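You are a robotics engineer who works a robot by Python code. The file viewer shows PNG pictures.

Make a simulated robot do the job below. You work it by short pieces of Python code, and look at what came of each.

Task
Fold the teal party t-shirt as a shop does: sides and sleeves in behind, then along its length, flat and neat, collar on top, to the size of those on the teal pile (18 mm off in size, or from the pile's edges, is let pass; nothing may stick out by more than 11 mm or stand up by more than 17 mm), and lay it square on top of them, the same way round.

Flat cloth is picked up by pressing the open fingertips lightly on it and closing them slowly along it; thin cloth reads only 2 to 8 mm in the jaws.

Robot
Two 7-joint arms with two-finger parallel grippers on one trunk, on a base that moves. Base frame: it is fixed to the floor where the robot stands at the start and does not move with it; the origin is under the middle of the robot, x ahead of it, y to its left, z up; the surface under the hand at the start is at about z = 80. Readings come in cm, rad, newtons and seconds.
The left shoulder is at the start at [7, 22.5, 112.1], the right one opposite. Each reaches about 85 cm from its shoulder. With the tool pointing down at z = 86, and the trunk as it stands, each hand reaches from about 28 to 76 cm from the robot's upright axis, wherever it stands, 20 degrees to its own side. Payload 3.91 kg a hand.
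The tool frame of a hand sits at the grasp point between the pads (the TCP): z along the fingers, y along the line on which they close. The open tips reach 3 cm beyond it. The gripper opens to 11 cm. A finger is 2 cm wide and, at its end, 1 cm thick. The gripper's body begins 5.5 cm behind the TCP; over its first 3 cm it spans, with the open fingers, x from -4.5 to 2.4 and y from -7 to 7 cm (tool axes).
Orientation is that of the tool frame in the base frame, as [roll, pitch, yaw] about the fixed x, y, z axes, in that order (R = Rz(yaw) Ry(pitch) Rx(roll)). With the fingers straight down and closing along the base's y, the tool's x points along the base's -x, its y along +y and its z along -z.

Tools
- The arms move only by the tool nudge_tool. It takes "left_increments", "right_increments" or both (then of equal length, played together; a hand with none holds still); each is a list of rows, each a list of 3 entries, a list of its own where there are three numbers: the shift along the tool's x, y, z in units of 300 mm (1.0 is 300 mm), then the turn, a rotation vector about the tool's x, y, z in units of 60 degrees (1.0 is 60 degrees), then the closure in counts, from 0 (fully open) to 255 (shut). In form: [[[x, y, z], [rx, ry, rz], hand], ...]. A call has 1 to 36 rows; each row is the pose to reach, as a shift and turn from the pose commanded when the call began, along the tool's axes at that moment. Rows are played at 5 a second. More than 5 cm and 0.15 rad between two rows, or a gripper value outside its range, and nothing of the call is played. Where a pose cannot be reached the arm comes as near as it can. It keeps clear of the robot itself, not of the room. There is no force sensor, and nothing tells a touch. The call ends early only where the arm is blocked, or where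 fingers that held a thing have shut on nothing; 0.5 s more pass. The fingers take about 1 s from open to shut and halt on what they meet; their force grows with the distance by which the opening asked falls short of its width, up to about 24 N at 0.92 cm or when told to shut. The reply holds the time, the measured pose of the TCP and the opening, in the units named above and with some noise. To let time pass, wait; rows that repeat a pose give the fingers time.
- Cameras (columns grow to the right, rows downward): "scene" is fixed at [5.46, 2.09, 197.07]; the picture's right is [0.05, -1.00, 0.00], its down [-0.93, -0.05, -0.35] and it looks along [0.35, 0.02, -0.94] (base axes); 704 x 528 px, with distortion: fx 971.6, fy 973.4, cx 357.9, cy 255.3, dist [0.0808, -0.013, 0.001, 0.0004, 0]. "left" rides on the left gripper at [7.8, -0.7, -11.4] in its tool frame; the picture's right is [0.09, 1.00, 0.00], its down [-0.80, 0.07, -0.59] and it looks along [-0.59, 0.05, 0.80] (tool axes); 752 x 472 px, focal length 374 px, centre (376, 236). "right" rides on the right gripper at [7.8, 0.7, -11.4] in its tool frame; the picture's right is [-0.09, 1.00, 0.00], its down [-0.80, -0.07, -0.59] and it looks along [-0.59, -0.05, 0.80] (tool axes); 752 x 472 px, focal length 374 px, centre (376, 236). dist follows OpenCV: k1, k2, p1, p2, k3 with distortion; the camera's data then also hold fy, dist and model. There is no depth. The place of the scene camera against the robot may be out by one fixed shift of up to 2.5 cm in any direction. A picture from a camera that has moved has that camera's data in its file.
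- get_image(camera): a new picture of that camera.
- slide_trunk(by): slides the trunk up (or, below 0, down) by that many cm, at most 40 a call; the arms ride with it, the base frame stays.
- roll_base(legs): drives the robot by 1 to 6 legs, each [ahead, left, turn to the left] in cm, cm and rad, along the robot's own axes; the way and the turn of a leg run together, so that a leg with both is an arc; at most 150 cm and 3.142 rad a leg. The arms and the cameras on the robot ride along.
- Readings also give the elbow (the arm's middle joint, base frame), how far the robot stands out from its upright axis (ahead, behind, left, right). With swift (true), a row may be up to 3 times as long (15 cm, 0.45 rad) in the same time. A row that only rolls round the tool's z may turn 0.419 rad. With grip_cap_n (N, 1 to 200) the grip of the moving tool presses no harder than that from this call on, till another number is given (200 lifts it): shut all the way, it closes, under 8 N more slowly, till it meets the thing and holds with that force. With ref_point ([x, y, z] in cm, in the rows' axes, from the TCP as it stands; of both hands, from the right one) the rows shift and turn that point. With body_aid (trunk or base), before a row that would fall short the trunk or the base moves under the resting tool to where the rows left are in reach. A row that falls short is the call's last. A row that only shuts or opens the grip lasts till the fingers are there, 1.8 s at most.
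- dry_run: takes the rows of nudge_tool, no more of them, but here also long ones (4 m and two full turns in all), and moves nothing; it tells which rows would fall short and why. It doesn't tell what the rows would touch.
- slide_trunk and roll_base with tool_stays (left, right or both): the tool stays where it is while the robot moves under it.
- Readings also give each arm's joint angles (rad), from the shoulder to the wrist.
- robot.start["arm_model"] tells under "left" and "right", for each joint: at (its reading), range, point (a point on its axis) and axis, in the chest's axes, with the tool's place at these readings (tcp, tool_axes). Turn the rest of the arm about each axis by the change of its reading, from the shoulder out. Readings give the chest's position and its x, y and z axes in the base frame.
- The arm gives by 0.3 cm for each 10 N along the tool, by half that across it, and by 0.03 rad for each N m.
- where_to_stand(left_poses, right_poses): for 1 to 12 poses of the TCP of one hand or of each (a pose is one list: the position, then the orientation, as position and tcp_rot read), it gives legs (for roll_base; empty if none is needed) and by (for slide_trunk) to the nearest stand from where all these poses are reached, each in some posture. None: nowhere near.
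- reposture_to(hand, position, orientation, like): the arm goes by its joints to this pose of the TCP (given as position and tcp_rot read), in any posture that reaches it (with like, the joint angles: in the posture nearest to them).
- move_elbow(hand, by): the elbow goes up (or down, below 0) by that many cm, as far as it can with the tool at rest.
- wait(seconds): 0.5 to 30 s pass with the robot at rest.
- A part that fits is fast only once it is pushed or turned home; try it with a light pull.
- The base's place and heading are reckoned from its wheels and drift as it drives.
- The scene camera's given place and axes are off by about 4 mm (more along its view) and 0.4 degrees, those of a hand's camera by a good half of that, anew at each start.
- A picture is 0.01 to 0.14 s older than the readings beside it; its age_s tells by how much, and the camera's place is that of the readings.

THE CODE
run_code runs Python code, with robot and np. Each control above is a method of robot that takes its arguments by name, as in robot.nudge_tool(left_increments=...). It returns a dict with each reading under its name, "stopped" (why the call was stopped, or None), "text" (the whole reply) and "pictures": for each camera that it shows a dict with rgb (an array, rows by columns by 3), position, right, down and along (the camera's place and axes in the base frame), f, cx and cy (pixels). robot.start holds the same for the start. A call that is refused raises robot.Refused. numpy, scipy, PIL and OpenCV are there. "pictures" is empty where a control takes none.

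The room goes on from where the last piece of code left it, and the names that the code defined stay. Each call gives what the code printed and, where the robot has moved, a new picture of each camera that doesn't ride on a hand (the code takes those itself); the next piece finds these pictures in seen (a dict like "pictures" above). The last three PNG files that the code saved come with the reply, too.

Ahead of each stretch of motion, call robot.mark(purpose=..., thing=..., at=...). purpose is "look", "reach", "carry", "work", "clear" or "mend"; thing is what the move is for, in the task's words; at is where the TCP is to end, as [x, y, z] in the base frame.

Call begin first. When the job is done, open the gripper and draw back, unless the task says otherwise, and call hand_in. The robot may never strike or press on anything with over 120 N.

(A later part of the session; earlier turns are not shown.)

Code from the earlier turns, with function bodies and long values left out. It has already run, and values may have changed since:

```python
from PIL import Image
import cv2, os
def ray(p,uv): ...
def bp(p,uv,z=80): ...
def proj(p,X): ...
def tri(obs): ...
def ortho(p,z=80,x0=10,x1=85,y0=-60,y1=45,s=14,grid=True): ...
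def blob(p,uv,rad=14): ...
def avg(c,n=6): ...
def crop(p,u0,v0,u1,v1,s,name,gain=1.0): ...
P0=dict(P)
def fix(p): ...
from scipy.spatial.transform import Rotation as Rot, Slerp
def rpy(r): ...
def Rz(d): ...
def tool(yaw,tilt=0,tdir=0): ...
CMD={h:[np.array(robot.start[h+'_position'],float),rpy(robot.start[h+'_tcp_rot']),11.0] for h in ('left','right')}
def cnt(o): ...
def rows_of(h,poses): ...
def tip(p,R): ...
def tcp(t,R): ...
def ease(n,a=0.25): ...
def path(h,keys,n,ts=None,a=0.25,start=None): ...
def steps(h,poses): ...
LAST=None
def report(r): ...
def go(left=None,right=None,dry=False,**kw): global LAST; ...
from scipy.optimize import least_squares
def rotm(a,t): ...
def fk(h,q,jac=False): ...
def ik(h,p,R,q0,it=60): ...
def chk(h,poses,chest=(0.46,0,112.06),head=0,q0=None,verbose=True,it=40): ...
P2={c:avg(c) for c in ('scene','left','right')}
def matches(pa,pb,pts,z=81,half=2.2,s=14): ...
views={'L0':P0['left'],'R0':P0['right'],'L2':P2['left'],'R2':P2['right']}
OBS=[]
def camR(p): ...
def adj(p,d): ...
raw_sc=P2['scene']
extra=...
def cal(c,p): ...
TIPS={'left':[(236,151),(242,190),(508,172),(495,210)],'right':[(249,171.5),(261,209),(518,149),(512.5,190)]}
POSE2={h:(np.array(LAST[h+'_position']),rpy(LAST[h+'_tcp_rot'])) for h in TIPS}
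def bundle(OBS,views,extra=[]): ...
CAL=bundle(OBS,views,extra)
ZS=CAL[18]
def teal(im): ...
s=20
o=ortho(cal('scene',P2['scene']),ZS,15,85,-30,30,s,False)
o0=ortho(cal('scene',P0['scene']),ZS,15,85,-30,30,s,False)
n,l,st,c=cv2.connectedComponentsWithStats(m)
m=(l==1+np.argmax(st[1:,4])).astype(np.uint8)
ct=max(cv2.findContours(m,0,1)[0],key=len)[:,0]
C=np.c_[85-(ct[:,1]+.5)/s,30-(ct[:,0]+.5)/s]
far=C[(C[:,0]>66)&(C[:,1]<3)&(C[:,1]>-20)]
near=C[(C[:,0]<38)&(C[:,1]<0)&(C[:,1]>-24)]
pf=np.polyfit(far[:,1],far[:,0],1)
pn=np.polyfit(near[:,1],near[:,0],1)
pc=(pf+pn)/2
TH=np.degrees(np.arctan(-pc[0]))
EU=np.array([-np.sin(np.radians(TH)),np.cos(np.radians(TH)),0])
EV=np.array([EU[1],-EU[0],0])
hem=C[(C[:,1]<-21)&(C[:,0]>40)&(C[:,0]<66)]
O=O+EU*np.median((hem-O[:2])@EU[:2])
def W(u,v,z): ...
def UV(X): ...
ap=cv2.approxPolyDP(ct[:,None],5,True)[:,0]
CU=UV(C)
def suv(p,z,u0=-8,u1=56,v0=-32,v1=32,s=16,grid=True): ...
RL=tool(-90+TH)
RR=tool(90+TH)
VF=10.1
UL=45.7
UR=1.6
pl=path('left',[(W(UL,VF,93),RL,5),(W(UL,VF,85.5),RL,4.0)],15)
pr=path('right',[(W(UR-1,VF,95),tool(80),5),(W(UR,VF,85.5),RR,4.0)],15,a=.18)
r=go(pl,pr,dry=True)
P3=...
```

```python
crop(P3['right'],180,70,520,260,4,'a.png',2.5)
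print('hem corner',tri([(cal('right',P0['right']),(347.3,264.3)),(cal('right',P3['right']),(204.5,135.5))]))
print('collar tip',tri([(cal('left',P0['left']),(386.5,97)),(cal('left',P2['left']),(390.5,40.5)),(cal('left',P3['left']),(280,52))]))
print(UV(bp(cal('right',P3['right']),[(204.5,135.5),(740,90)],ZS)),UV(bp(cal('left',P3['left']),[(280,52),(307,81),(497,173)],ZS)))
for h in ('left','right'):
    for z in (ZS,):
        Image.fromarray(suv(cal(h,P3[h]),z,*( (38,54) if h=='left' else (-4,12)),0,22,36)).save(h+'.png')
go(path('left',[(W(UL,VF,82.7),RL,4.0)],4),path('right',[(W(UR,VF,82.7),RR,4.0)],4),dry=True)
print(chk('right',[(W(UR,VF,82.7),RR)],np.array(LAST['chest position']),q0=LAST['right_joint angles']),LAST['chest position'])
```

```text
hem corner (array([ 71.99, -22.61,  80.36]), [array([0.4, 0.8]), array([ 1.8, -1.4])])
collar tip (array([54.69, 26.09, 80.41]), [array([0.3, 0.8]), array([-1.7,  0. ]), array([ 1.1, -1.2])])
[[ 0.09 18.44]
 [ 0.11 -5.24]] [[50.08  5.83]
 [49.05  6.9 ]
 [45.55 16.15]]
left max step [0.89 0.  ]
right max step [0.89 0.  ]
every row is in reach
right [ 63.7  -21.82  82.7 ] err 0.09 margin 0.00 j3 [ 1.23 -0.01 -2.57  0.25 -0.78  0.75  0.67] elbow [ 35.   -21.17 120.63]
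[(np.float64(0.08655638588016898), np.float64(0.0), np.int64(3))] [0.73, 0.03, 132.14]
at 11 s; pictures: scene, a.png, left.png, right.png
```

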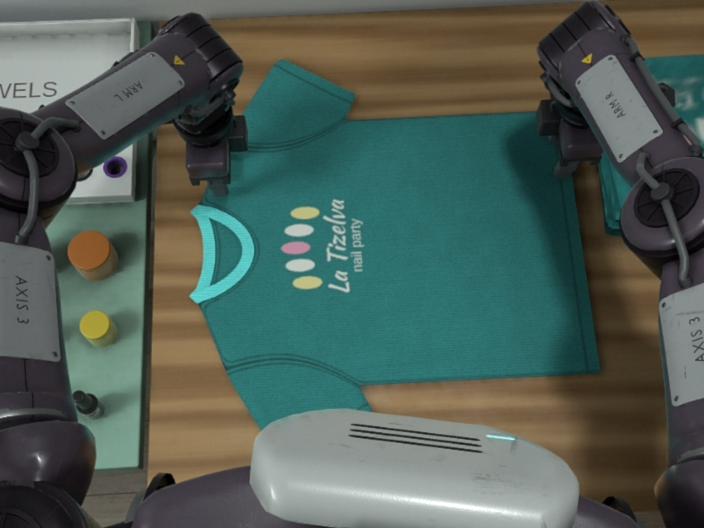

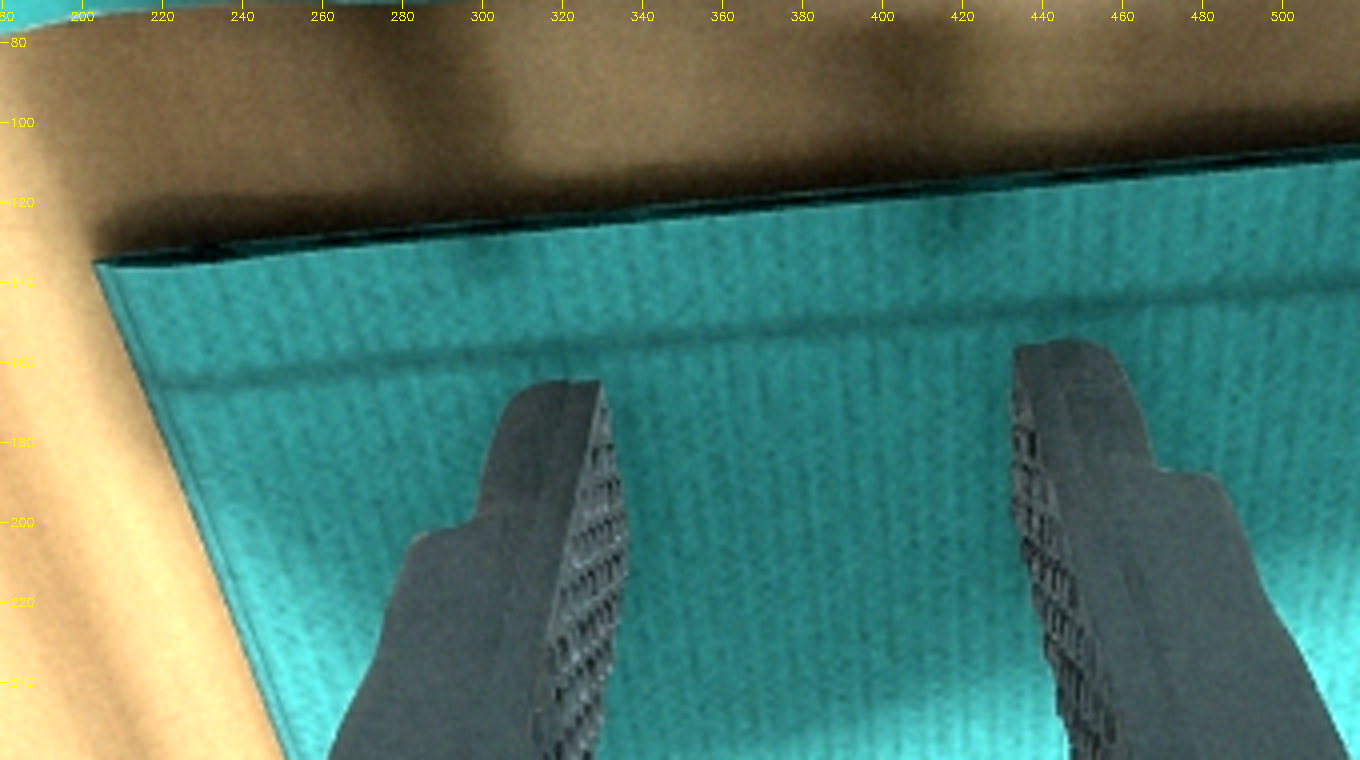

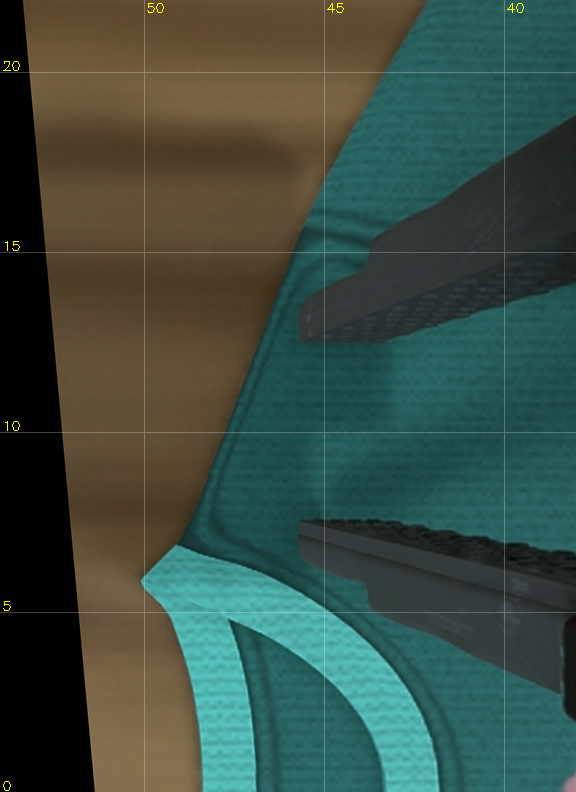

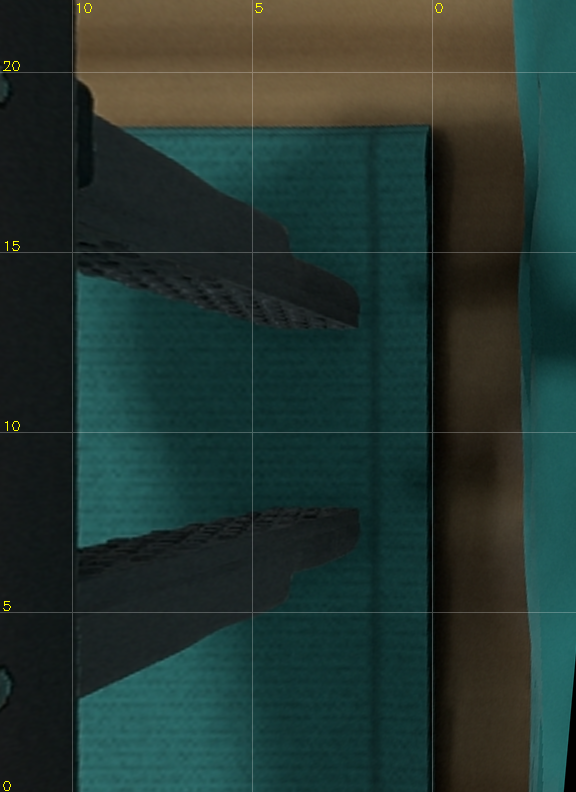

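```python
def trunk(by,**kw):
    global LAST
    c0=np.array(LAST['chest position']); r=robot.slide_trunk(by=by,**kw); LAST=r
    if not kw:
        for h in CMD: CMD[h][0]=CMD[h][0]+[0,0,by]
    print('chest',c0,r['chest position']); report(r); return r
trunk(-1.8)
r=go(path('left',[(W(UL,VF,82.95),RL,4.0)],3),path('right',[(W(UR,VF,82.95),RR,4.0)],3))
P4={c:avg(c,2) for c in ('left','right')}
def both(Pp,name='a.png',box=(180,60,580,290),s=3,g=(1.5,2.2)):
    ims=[cv2.resize(np.clip(Pp[h]['rgb'][box[1]:box[3],box[0]:box[2]]*gg,0,255).astype(np.uint8),None,fx=s,fy=s,interpolation=cv2.INTER_CUBIC) for h,gg in zip(('left','right'),g)]
    Image.fromarray(np.vstack(ims)).save(name)
both(P4)
```

```text
chest [  0.73   0.03 132.14] [0.7, 0.02, 130.34]
t 11.5 stopped None
left [59.26 22.12 83.85] err [-0.05  0.06  0.15] rot err [-0.    0.02  0.19] open 4.08 q [1.449, 0.337, -2.192, 0.925, -0.948, 0.276, 0.819] elbow [35.5, 30.9, 125.7]
right [ 63.86 -21.75  83.83] err [0.16 0.07 0.13] rot err [ 0.19 -0.19 -0.  ] open 4.13 q [1.342, 0.091, -2.293, 0.424, -0.972, 0.532, 0.492] elbow [35.9, -23.7, 122.3]
t 12.6 stopped None
left [59.2  22.11 83.24] err [-0.11  0.05  0.29] rot err [-0.12  0.01  0.19] open 4.08 q [1.431, 0.323, -2.196, 0.894, -0.941, 0.283, 0.812] elbow [35.5, 30.5, 125.2]
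right [ 63.84 -21.71  83.23] err [0.14 0.11 0.28] rot err [ 0.12 -0.08 -0.  ] open 3.74 q [1.309, 0.051, -2.351, 0.349, -0.949, 0.59, 0.506] elbow [35.6, -22.6, 121.2]
[]
at 13 s; pictures: scene, a.png
```

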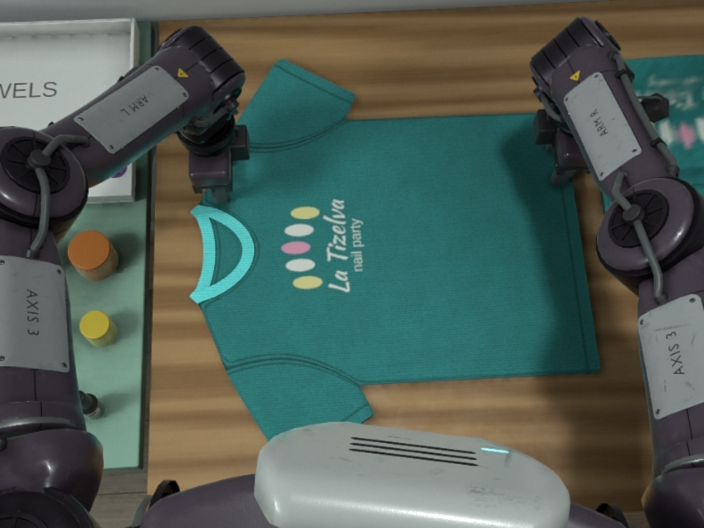

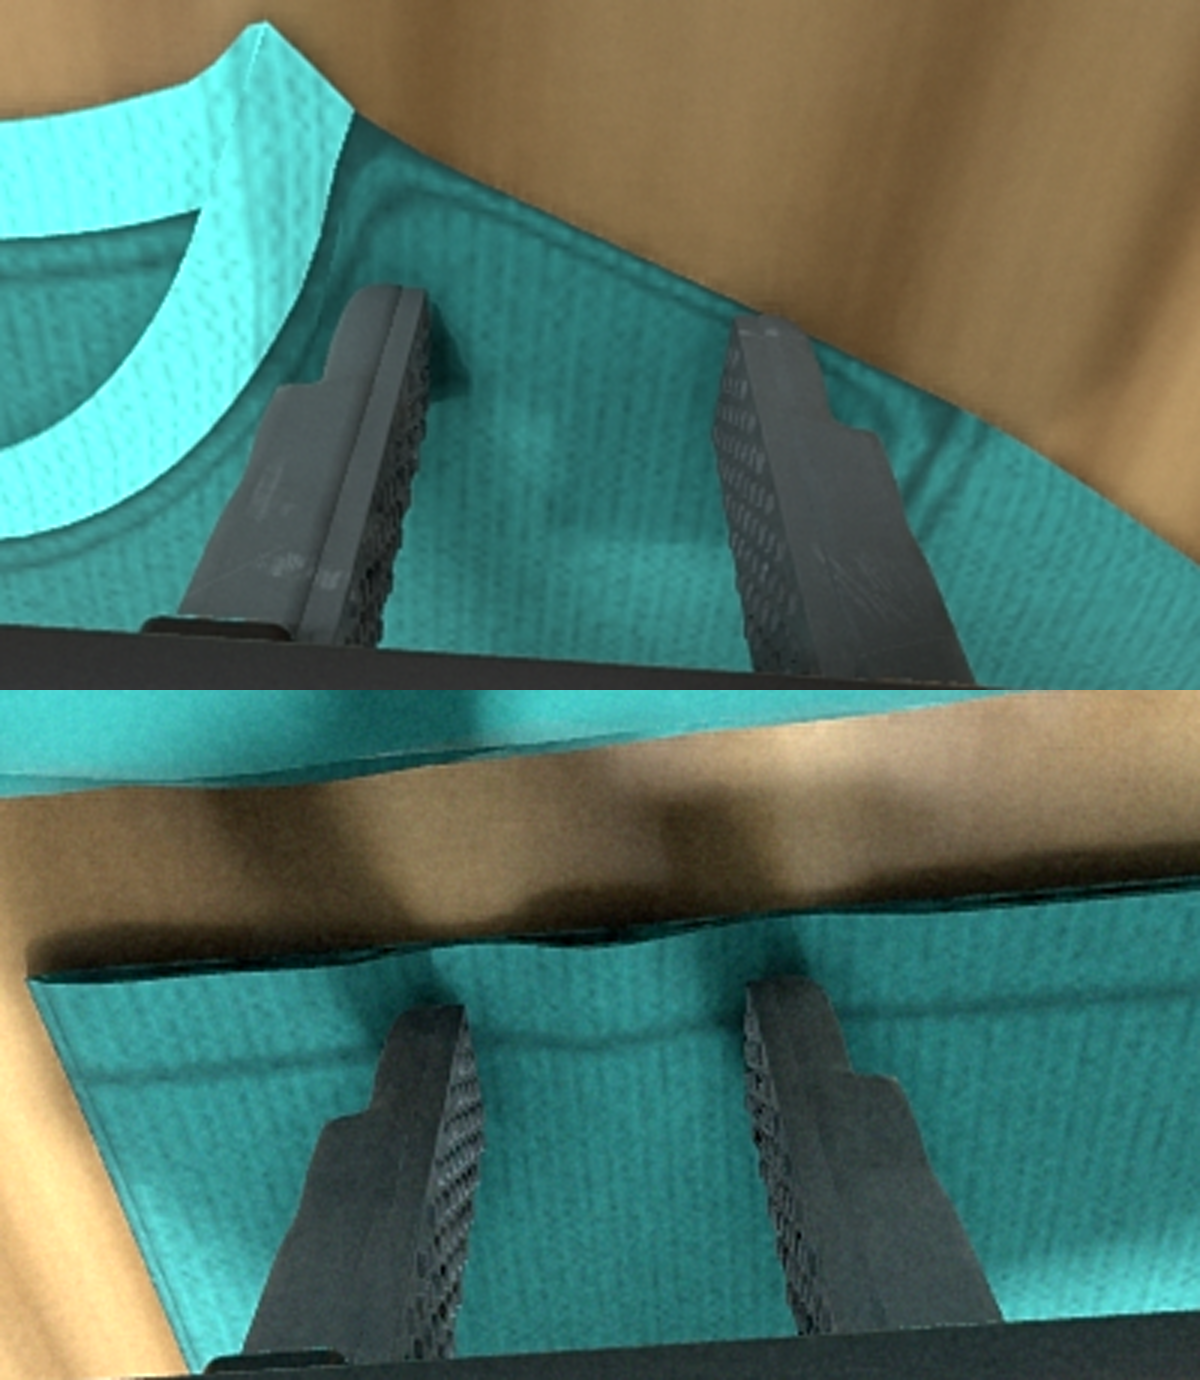

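```python
def hold(h,ops): return [(CMD[h][0].copy(),CMD[h][1],o) for o in ops]
ops=[3.4,2.9,2.4,1.9,1.4,0,0]
r=go(hold('left',ops),hold('right',ops))
P4={c:avg(c,2) for c in ('left','right')}
both(P4)
```

```text
t 25.8 stopped None
left [59.22 22.08 83.25] err [-0.09  0.02  0.3 ] rot err [-0.24  0.07  0.19] open 0.43 q [1.429, 0.321, -2.194, 0.888, -0.942, 0.288, 0.808] elbow [35.5, 30.4, 125.1]
right [ 63.9  -21.67  83.23] err [0.2  0.15 0.28] rot err [-0.09 -0.22 -0.  ] open 0.58 q [1.306, 0.044, -2.358, 0.339, -0.949, 0.597, 0.506] elbow [35.6, -22.4, 121.1]
[]
at 26 s; pictures: scene, a.png
```

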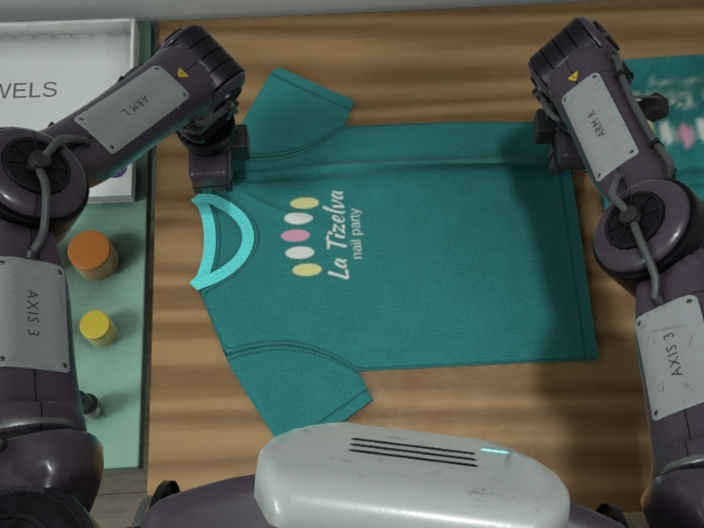

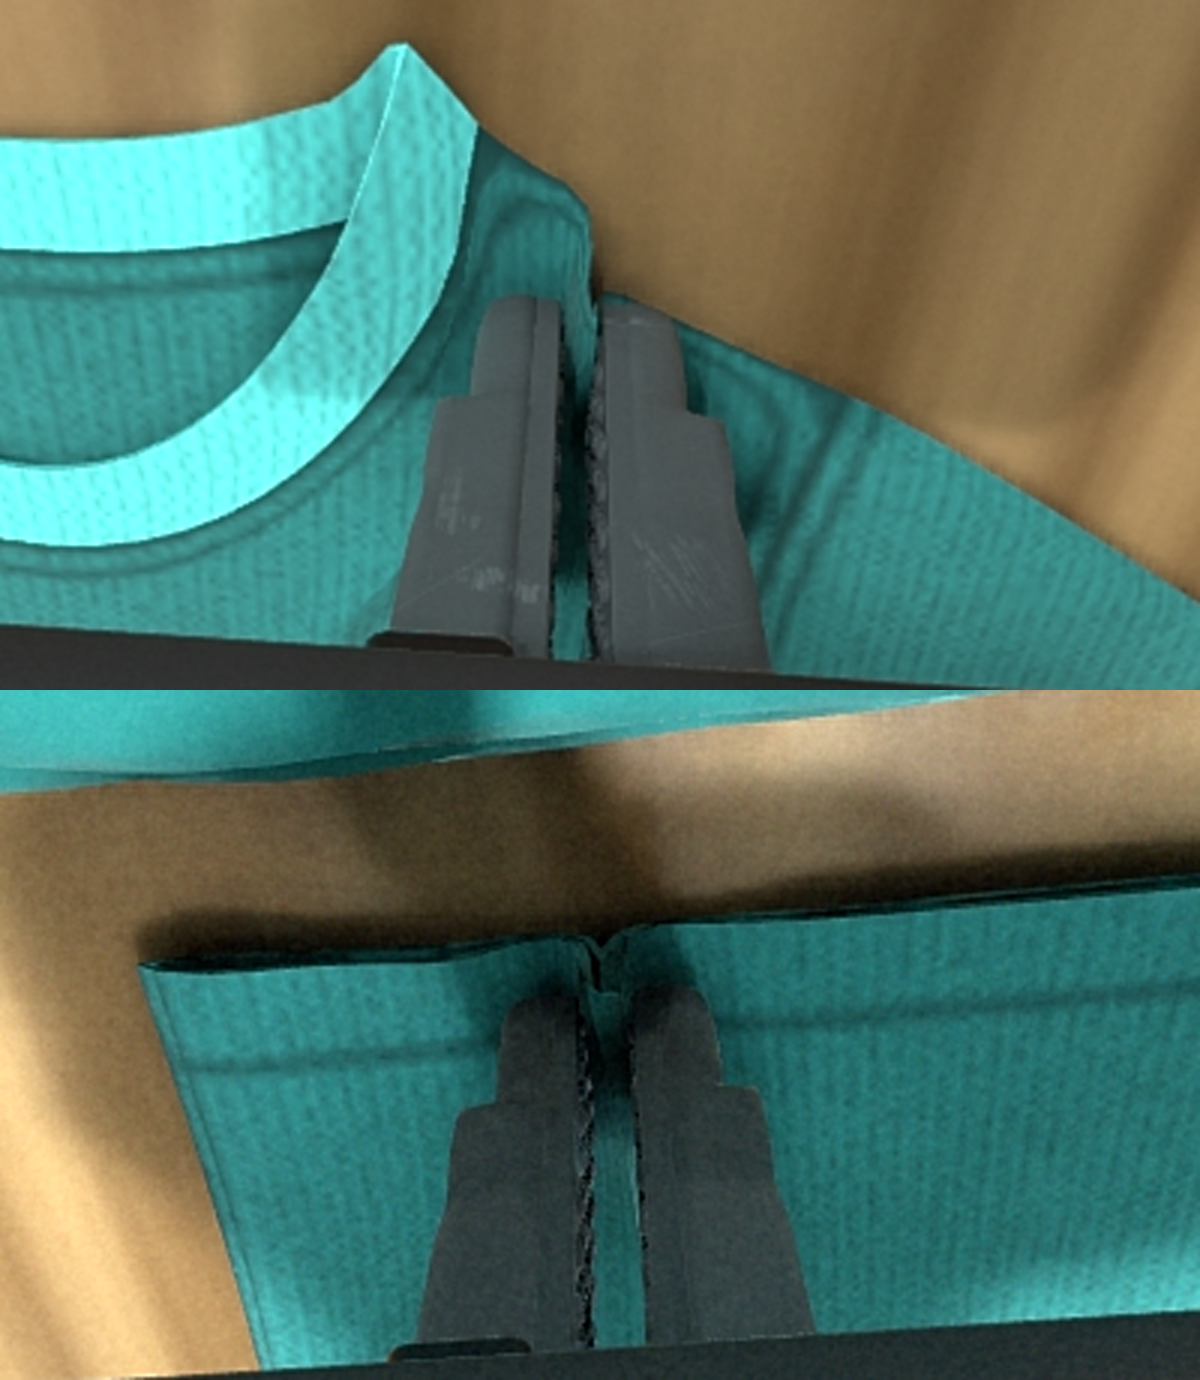

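```python
def K(h,u,v,z,tilt=0,o=0,yaw=None):
    """key from a fingertip place in the shirt frame; tilt swings the tips toward +v"""
    R=tool((-90 if h=='left' else 90)+TH if yaw is None else yaw,tilt,TH); return (tcp(W(u,v,z),R),R,o)
UU={'left':UL,'right':UR}
def lift(h): return [K(h,UU[h],VF,84),K(h,UU[h],13,98,8),K(h,UU[h],19,112,18),K(h,UU[h],23,119.5,25)]
def lay(h): return [K(h,UU[h],19,114,25),K(h,UU[h],2,97,30),K(h,UU[h],-11,85,40),K(h,UU[h],-15,81.5,45)]
A={h:path(h,lift(h),24,ts=np.array([4,18,32,41.])) for h in CMD}
go(A['left'],A['right'],dry=True)
for h in CMD:
    o=chk(h,A[h][::3]+path(h,lay(h),12,start=A[h][-1]),np.array(LAST['chest position']),q0=LAST[h+'_joint angles'],verbose=False);print(h,[('%.1f'%a,'%.2f'%b,int(c)) for a,b,c in o])
go(A['left'][1::2]+path('left',lay('left'),20,start=A['left'][-1]),A['right'][1::2]+path('right',lay('right'),20,start=A['right'][-1]),dry=True)
```

```text
left max step [2.39 0.03]
right max step [2.39 0.03]
every row is in reach
left [('0.0', '0.43', 5), ('0.0', '0.38', 5), ('0.0', '0.35', 5), ('0.0', '0.31', 5), ('0.0', '0.28', 5), ('0.0', '0.24', 5), ('0.0', '0.23', 5), ('0.0', '0.23', 5), ('0.0', '0.24', 5), ('0.0', '0.27', 5), ('0.0', '0.32', 5), ('0.0', '0.35', 5), ('0.0', '0.37', 5), ('0.0', '0.38', 5), ('0.0', '0.42', 4), ('0.0', '0.33', 4), ('0.0', '0.28', 4), ('0.0', '0.33', 4), ('0.0', '0.36', 5), ('0.0', '0.33', 5)]
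right [('0.0', '0.04', 3), ('0.0', '0.25', 3), ('0.0', '0.37', 5), ('0.0', '0.33', 5), ('0.0', '0.30', 5), ('0.0', '0.28', 5), ('0.0', '0.29', 5), ('0.0', '0.32', 5), ('0.0', '0.33', 5), ('0.0', '0.35', 5), ('0.0', '0.39', 5), ('0.0', '0.42', 5), ('0.0', '0.44', 5), ('0.0', '0.49', 5), ('0.0', '0.56', 4), ('0.0', '0.45', 4), ('0.0', '0.39', 4), ('0.0', '0.39', 4), ('0.0', '0.43', 4), ('0.0', '0.45', 4)]
left max step [4.74 0.06]
right max step [4.74 0.06]
every row is in reach
at 26 s; pictures: scene
```

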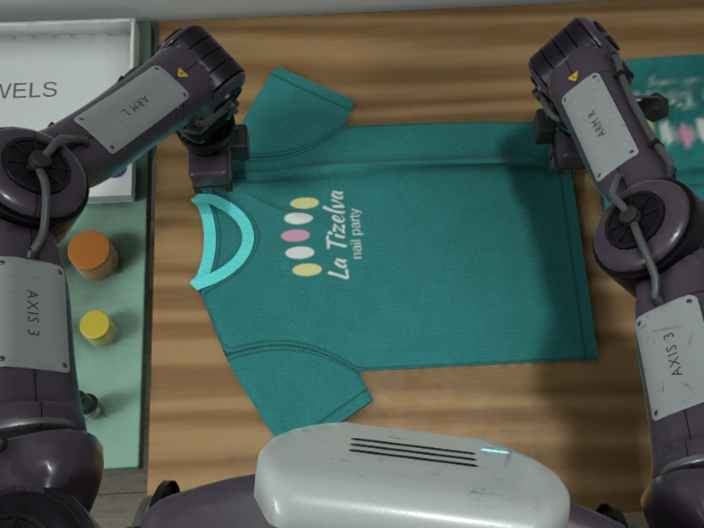

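```python
robot.mark(purpose='work',thing='teal party t-shirt: lift by the fold line to turn it over',at=A['left'][-1][0].tolist())
r=go(A['left'],A['right'])
def look(n=1):
    Pp={c:avg(c,n) for c in ('scene','left','right')}
    Image.fromarray(cv2.resize(Pp['scene']['rgb'],None,fx=2,fy=2,interpolation=cv2.INTER_CUBIC)).save('s.png')
    Image.fromarray(np.clip(np.vstack([Pp['left']['rgb'],Pp['right']['rgb']])*1.4,0,255).astype(np.uint8)).save('h.png')
    return Pp
P5=look()
```

```text
t 31.7 stopped None
left [ 70.72  23.1  122.32] err [-0.16 -0.12  0.1 ] rot err [-0.02  0.21 -0.21] open 0.41 q [2.094, 0.396, -2.066, 1.002, -1.239, 0.279, 0.723] elbow [32.0, 32.4, 143.6]
right [ 75.02 -20.76 122.45] err [-0.25 -0.1   0.23] rot err [-0.11 -0.03 -0.  ] open 0.55 q [1.99, 0.188, -2.105, 0.599, -1.206, 0.459, 0.41] elbow [34.6, -26.4, 141.5]
[]
at 33 s; pictures: scene, s.png, h.png
```

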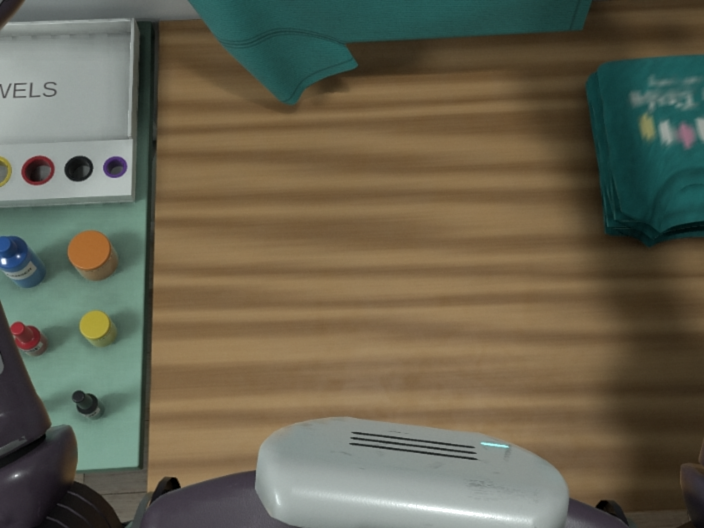

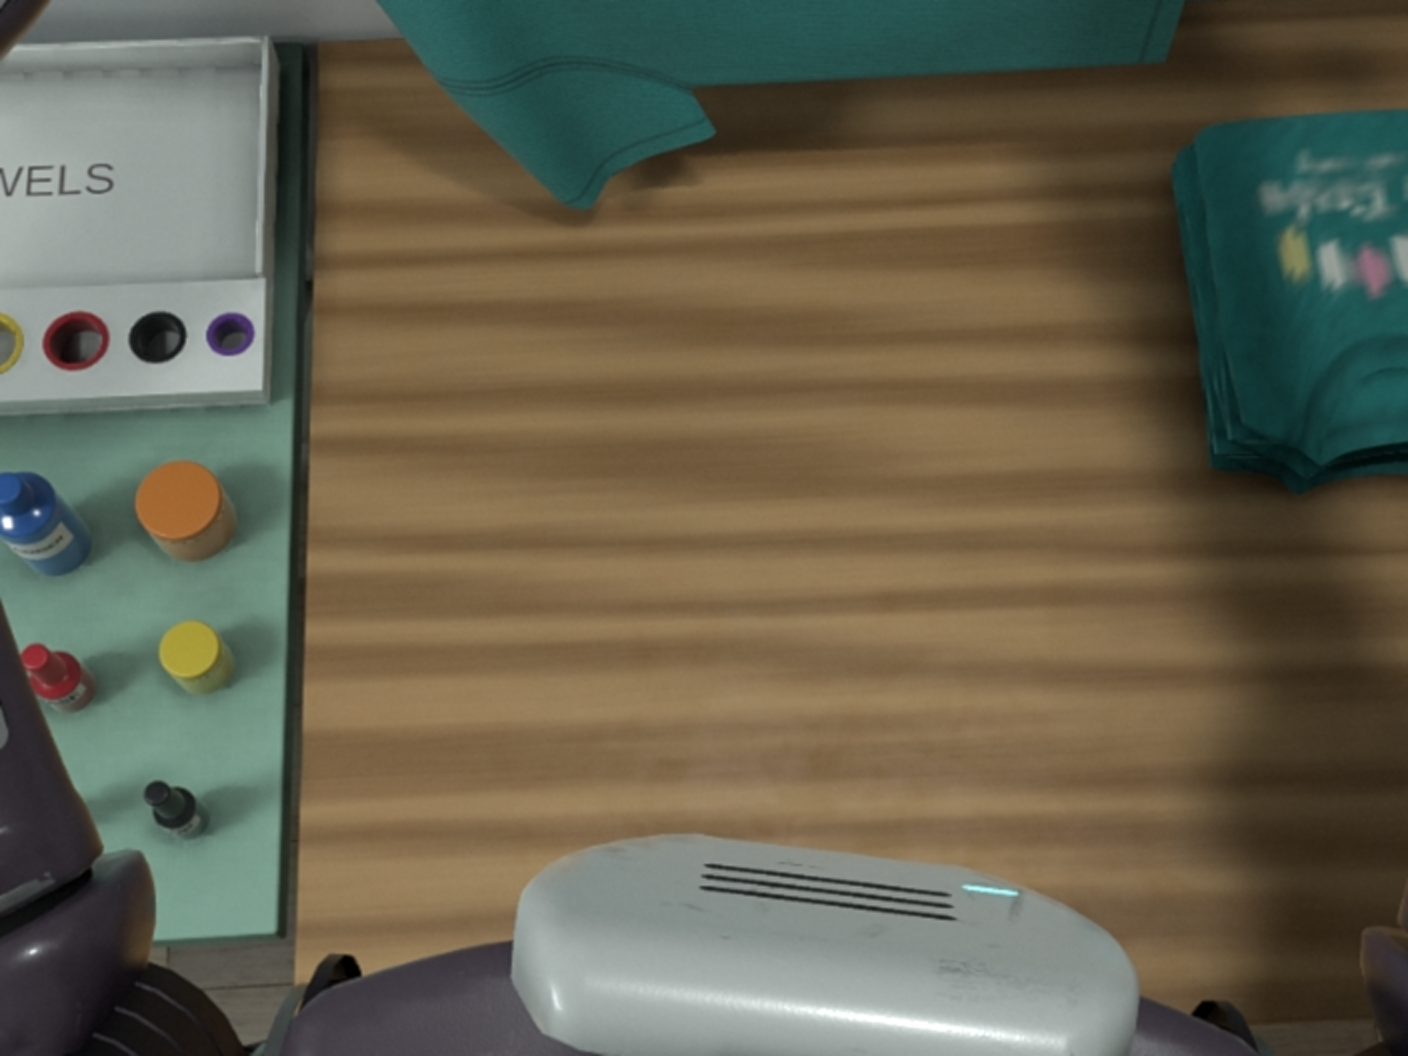

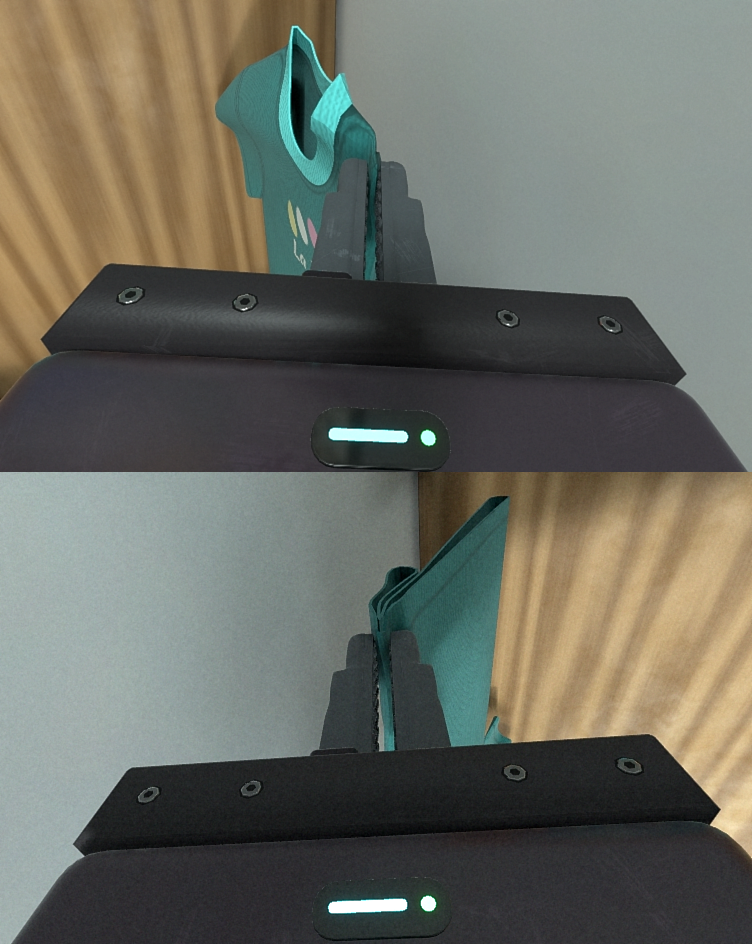

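```python
P5={c:avg(c,4) for c in ('scene','left','right')}
C5={c:cal(c,P5[c]) for c in P5}
crop(P5['left'],190,10,400,220,5,'a.png',1.6);crop(P5['scene'],190,0,400,130,6,'b.png',1.6);crop(P5['right'],340,10,550,290,4,'c.png',1.8)
def T(*obs):
    X,e=tri(obs); print('uvz',UV(X)[0],round(X[2],2),e); return X
T((C5['scene'],(290,104)),(C5['left'],(216,108)))
T((C5['scene'],(582,31)),(C5['right'],(508,24)))
T((C5['scene'],(357,65)),(C5['left'],(248,196)))
```

```text
uvz [36.74 19.46] 82.71 [array([-1.4,  1.3]), array([1.6, 1.7])]
uvz [-0.34 22.18] 92.94 [array([-1.1, -0.9]), array([ 1.5, -1.7])]
uvz [27.64 21.07] 89.02 [array([-0.8,  1. ]), array([1.1, 0.8])]
at 33 s; pictures: a.png, b.png, c.png
```

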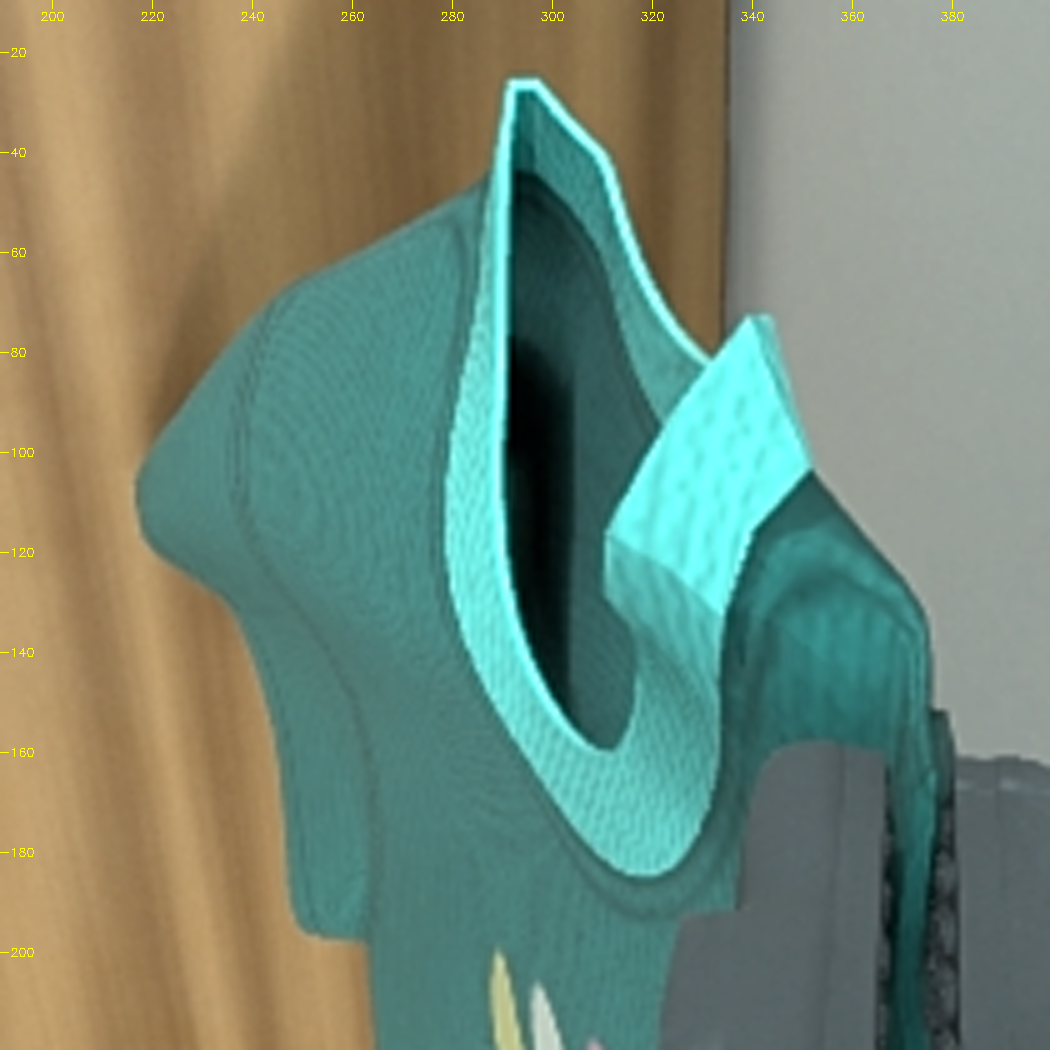

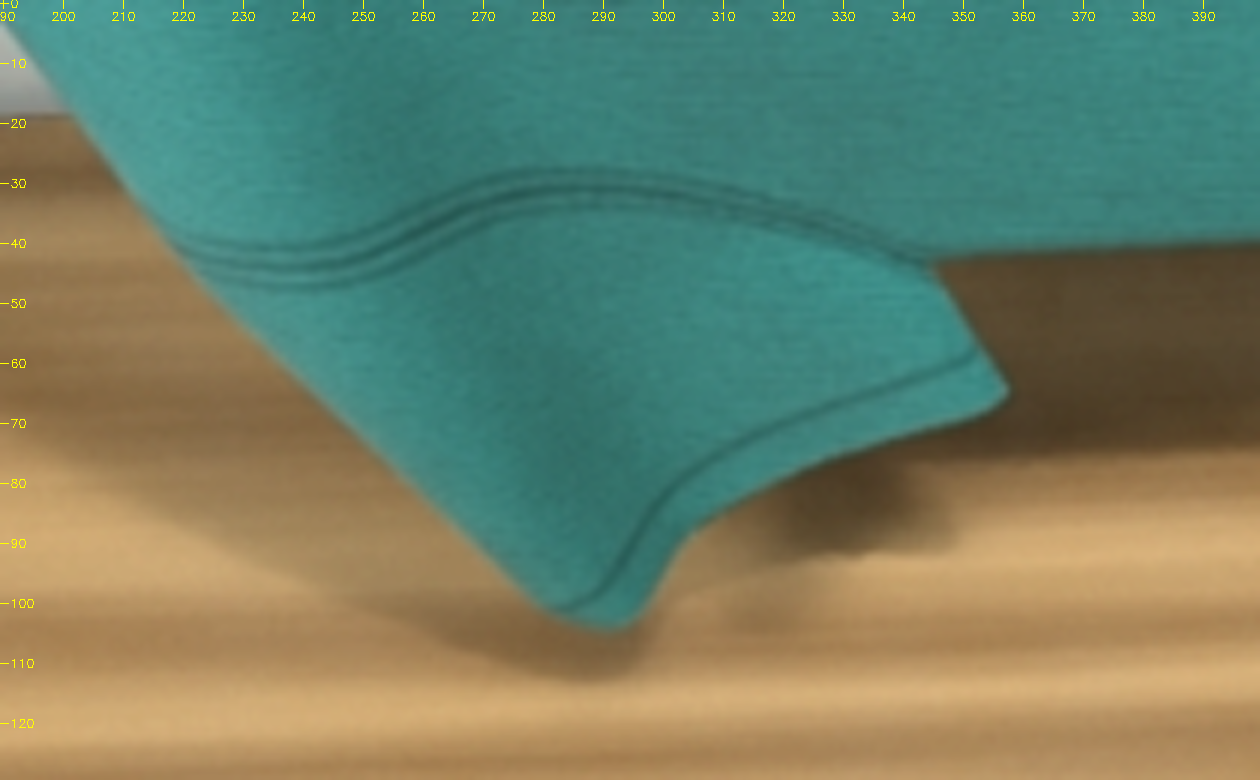

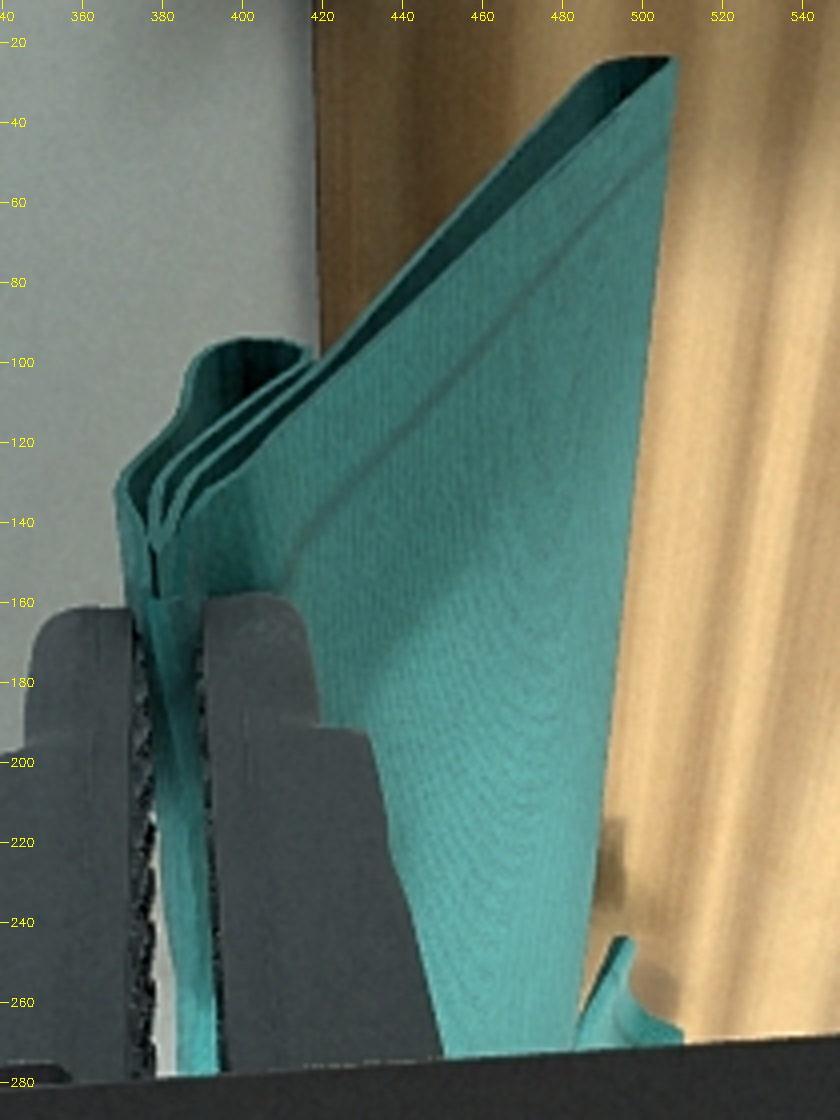

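```python
def lay1(h): return [K(h,UU[h],17,116,26),K(h,UU[h],8,109,29),K(h,UU[h],0,101.5,32)]
A={h:path(h,lay1(h),10,a=.15) for h in CMD}
print(steps('left',A['left']),[np.r_[UV(tip(p,R))[0,1],tip(p,R)[2]].round(1).tolist() for p,R,o in A['left']])
robot.mark(purpose='work',thing='teal party t-shirt: lay it print down with the first side folded in',at=K('left',UL,-16.5,81.3,45)[0].tolist())
r=go(A['left'],A['right'])
P5=look()
```

```text
(np.float64(3.4097938097651177), 0.016005394908906383) [[21.8, 118.8], [19.0, 117.2], [16.1, 115.4], [13.4, 113.4], [10.8, 111.4], [8.2, 109.2], [5.7, 107.0], [3.3, 104.7], [1.0, 102.5], [0.0, 101.5]]
t 36.2 stopped None
left [ 47.56  20.91 104.1 ] err [-0.11  0.01  0.06] rot err [-0.17 -0.02 -0.04] open 0.41 q [1.986, 0.925, -2.154, 2.225, -1.084, -0.496, 1.302] elbow [25.2, 45.5, 137.2]
right [ 51.94 -22.97 104.12] err [-0.13  0.01  0.08] rot err [ 0.1   0.12 -0.  ] open 0.38 q [1.895, 1.061, -2.066, 2.08, -0.939, -0.391, 0.817] elbow [22.6, -47.8, 134.6]
[]
at 37 s; pictures: scene, s.png, h.png
```

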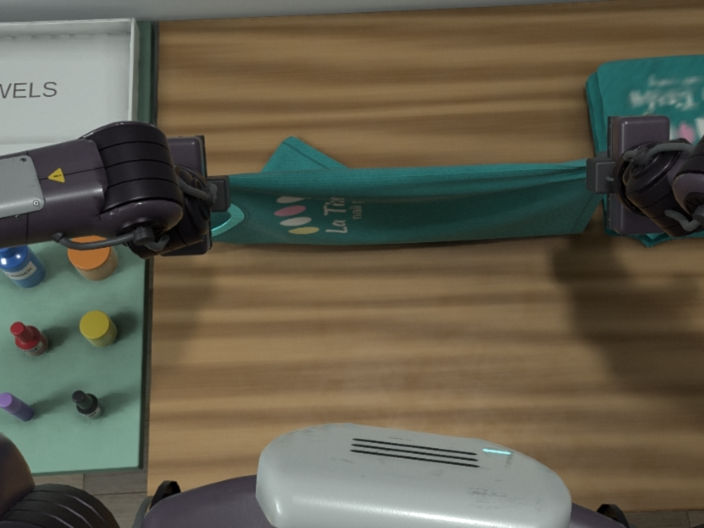

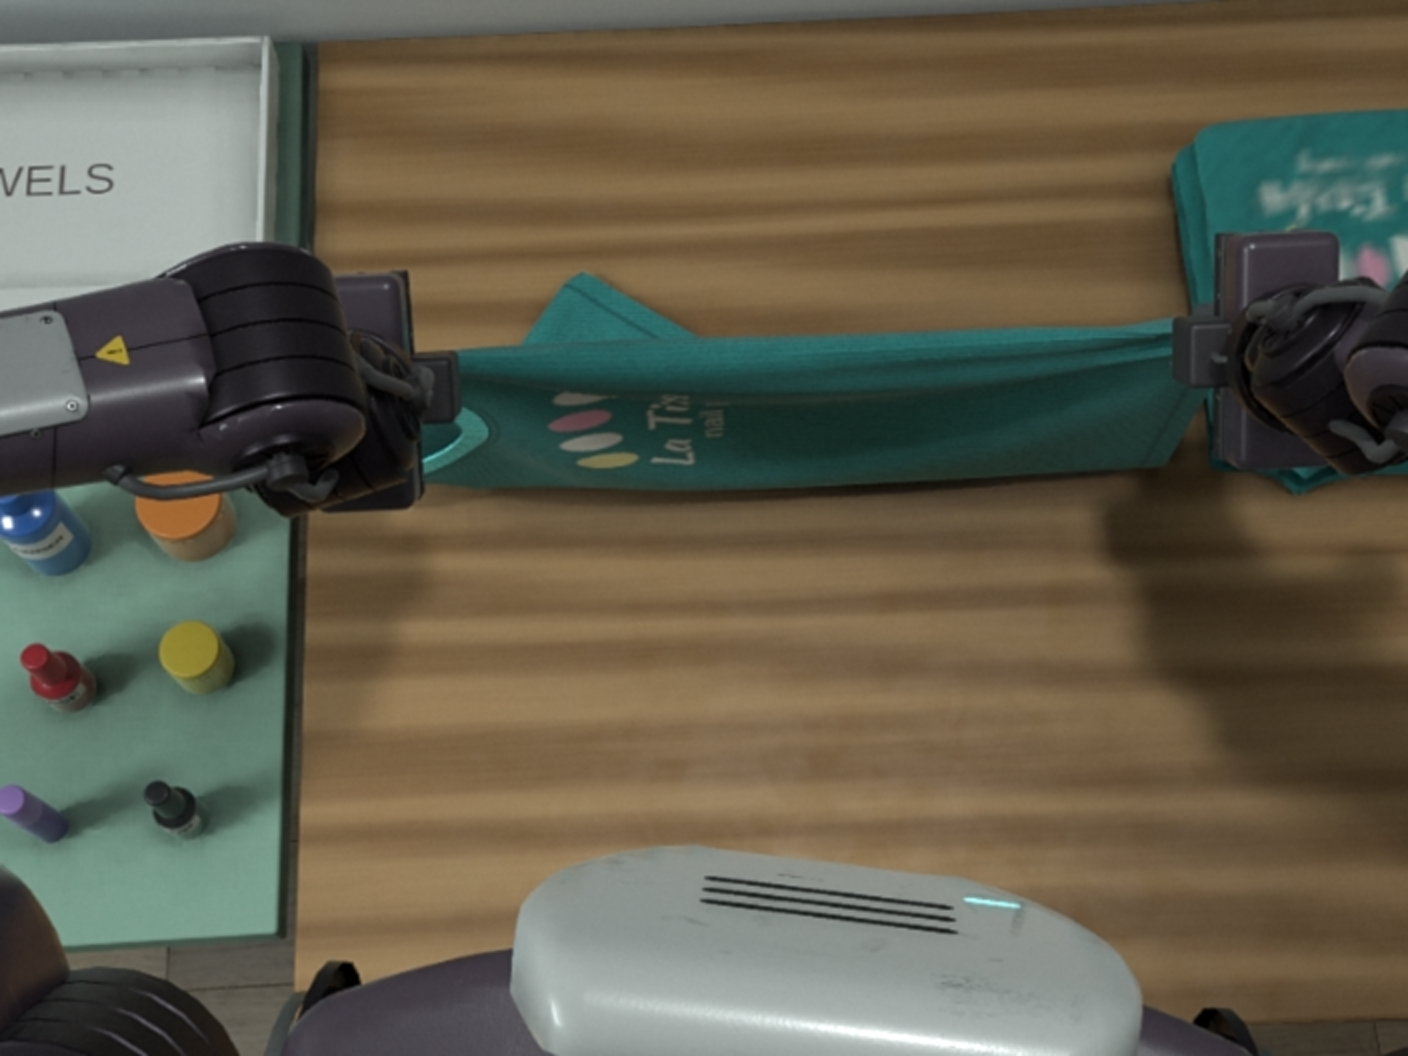

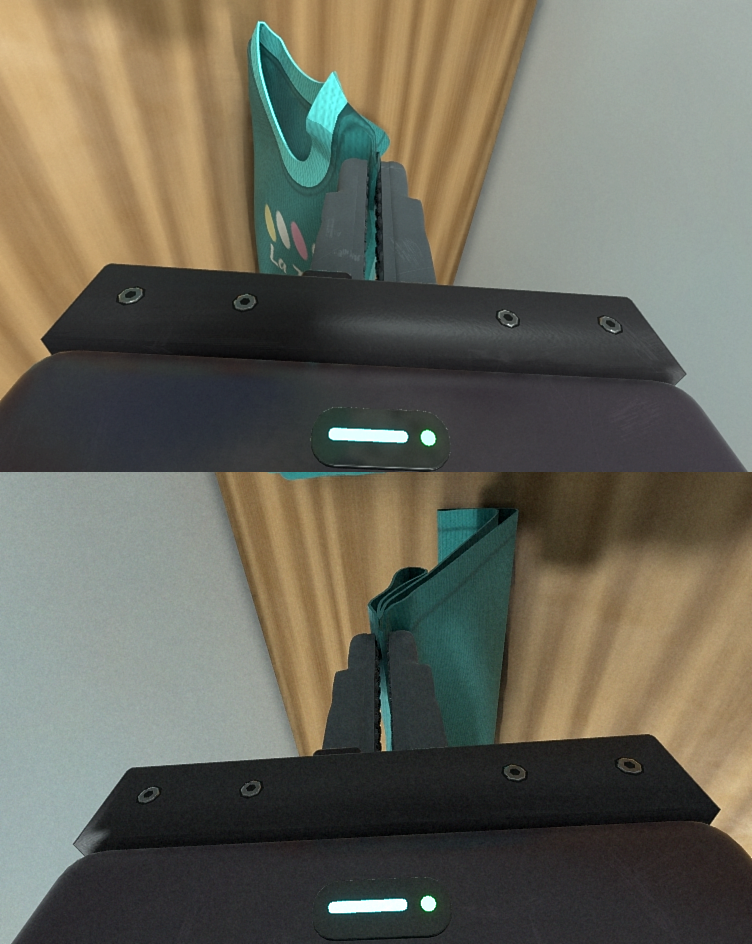

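```python
C5={c:cal(c,P5[c]) for c in P5}
print('sleeve tip',UV(bp(C5['scene'],[(291,137)],80.4)),'hem corner',UV(bp(C5['right'],[(438,37)],80.4)))
def lay2(h): return [K(h,UU[h],-9,93,36),K(h,UU[h],-16,85.5,42),K(h,UU[h],-19.8,81.4,45)]
A={h:path(h,lay2(h),16,a=.3) for h in CMD}
r=go(A['left'],A['right'],dry=True)
if 'every row' in r['text']:
    robot.mark(purpose='work',thing='teal party t-shirt: lay it print down with the first side folded in',at=A['left'][-1][0].tolist())
    r=go(A['left'],A['right'])
    P5=look()
```

```text
sleeve tip [[36.68 15.96]] hem corner [[-0.01  7.03]]
left max step [2.42 0.02]
right max step [2.42 0.02]
every row is in reach
t 42.5 stopped None
left [27.32 18.84 83.59] err [-0.12 -0.03  0.07] rot err [ 0.24 -0.1  -0.04] open 0.41 q [0.302, 0.887, -1.941, 2.08, 1.461, -0.838, -0.974] elbow [12.4, 44.6, 110.6]
right [ 31.74 -25.04  83.58] err [-0.1  -0.03  0.06] rot err [0.27 0.13 0.11] open 0.38 q [0.698, 1.232, -2.157, 2.112, 0.866, -0.658, -0.517] elbow [13.6, -50.2, 120.8]
[]
at 43 s; pictures: scene, s.png, h.png
```

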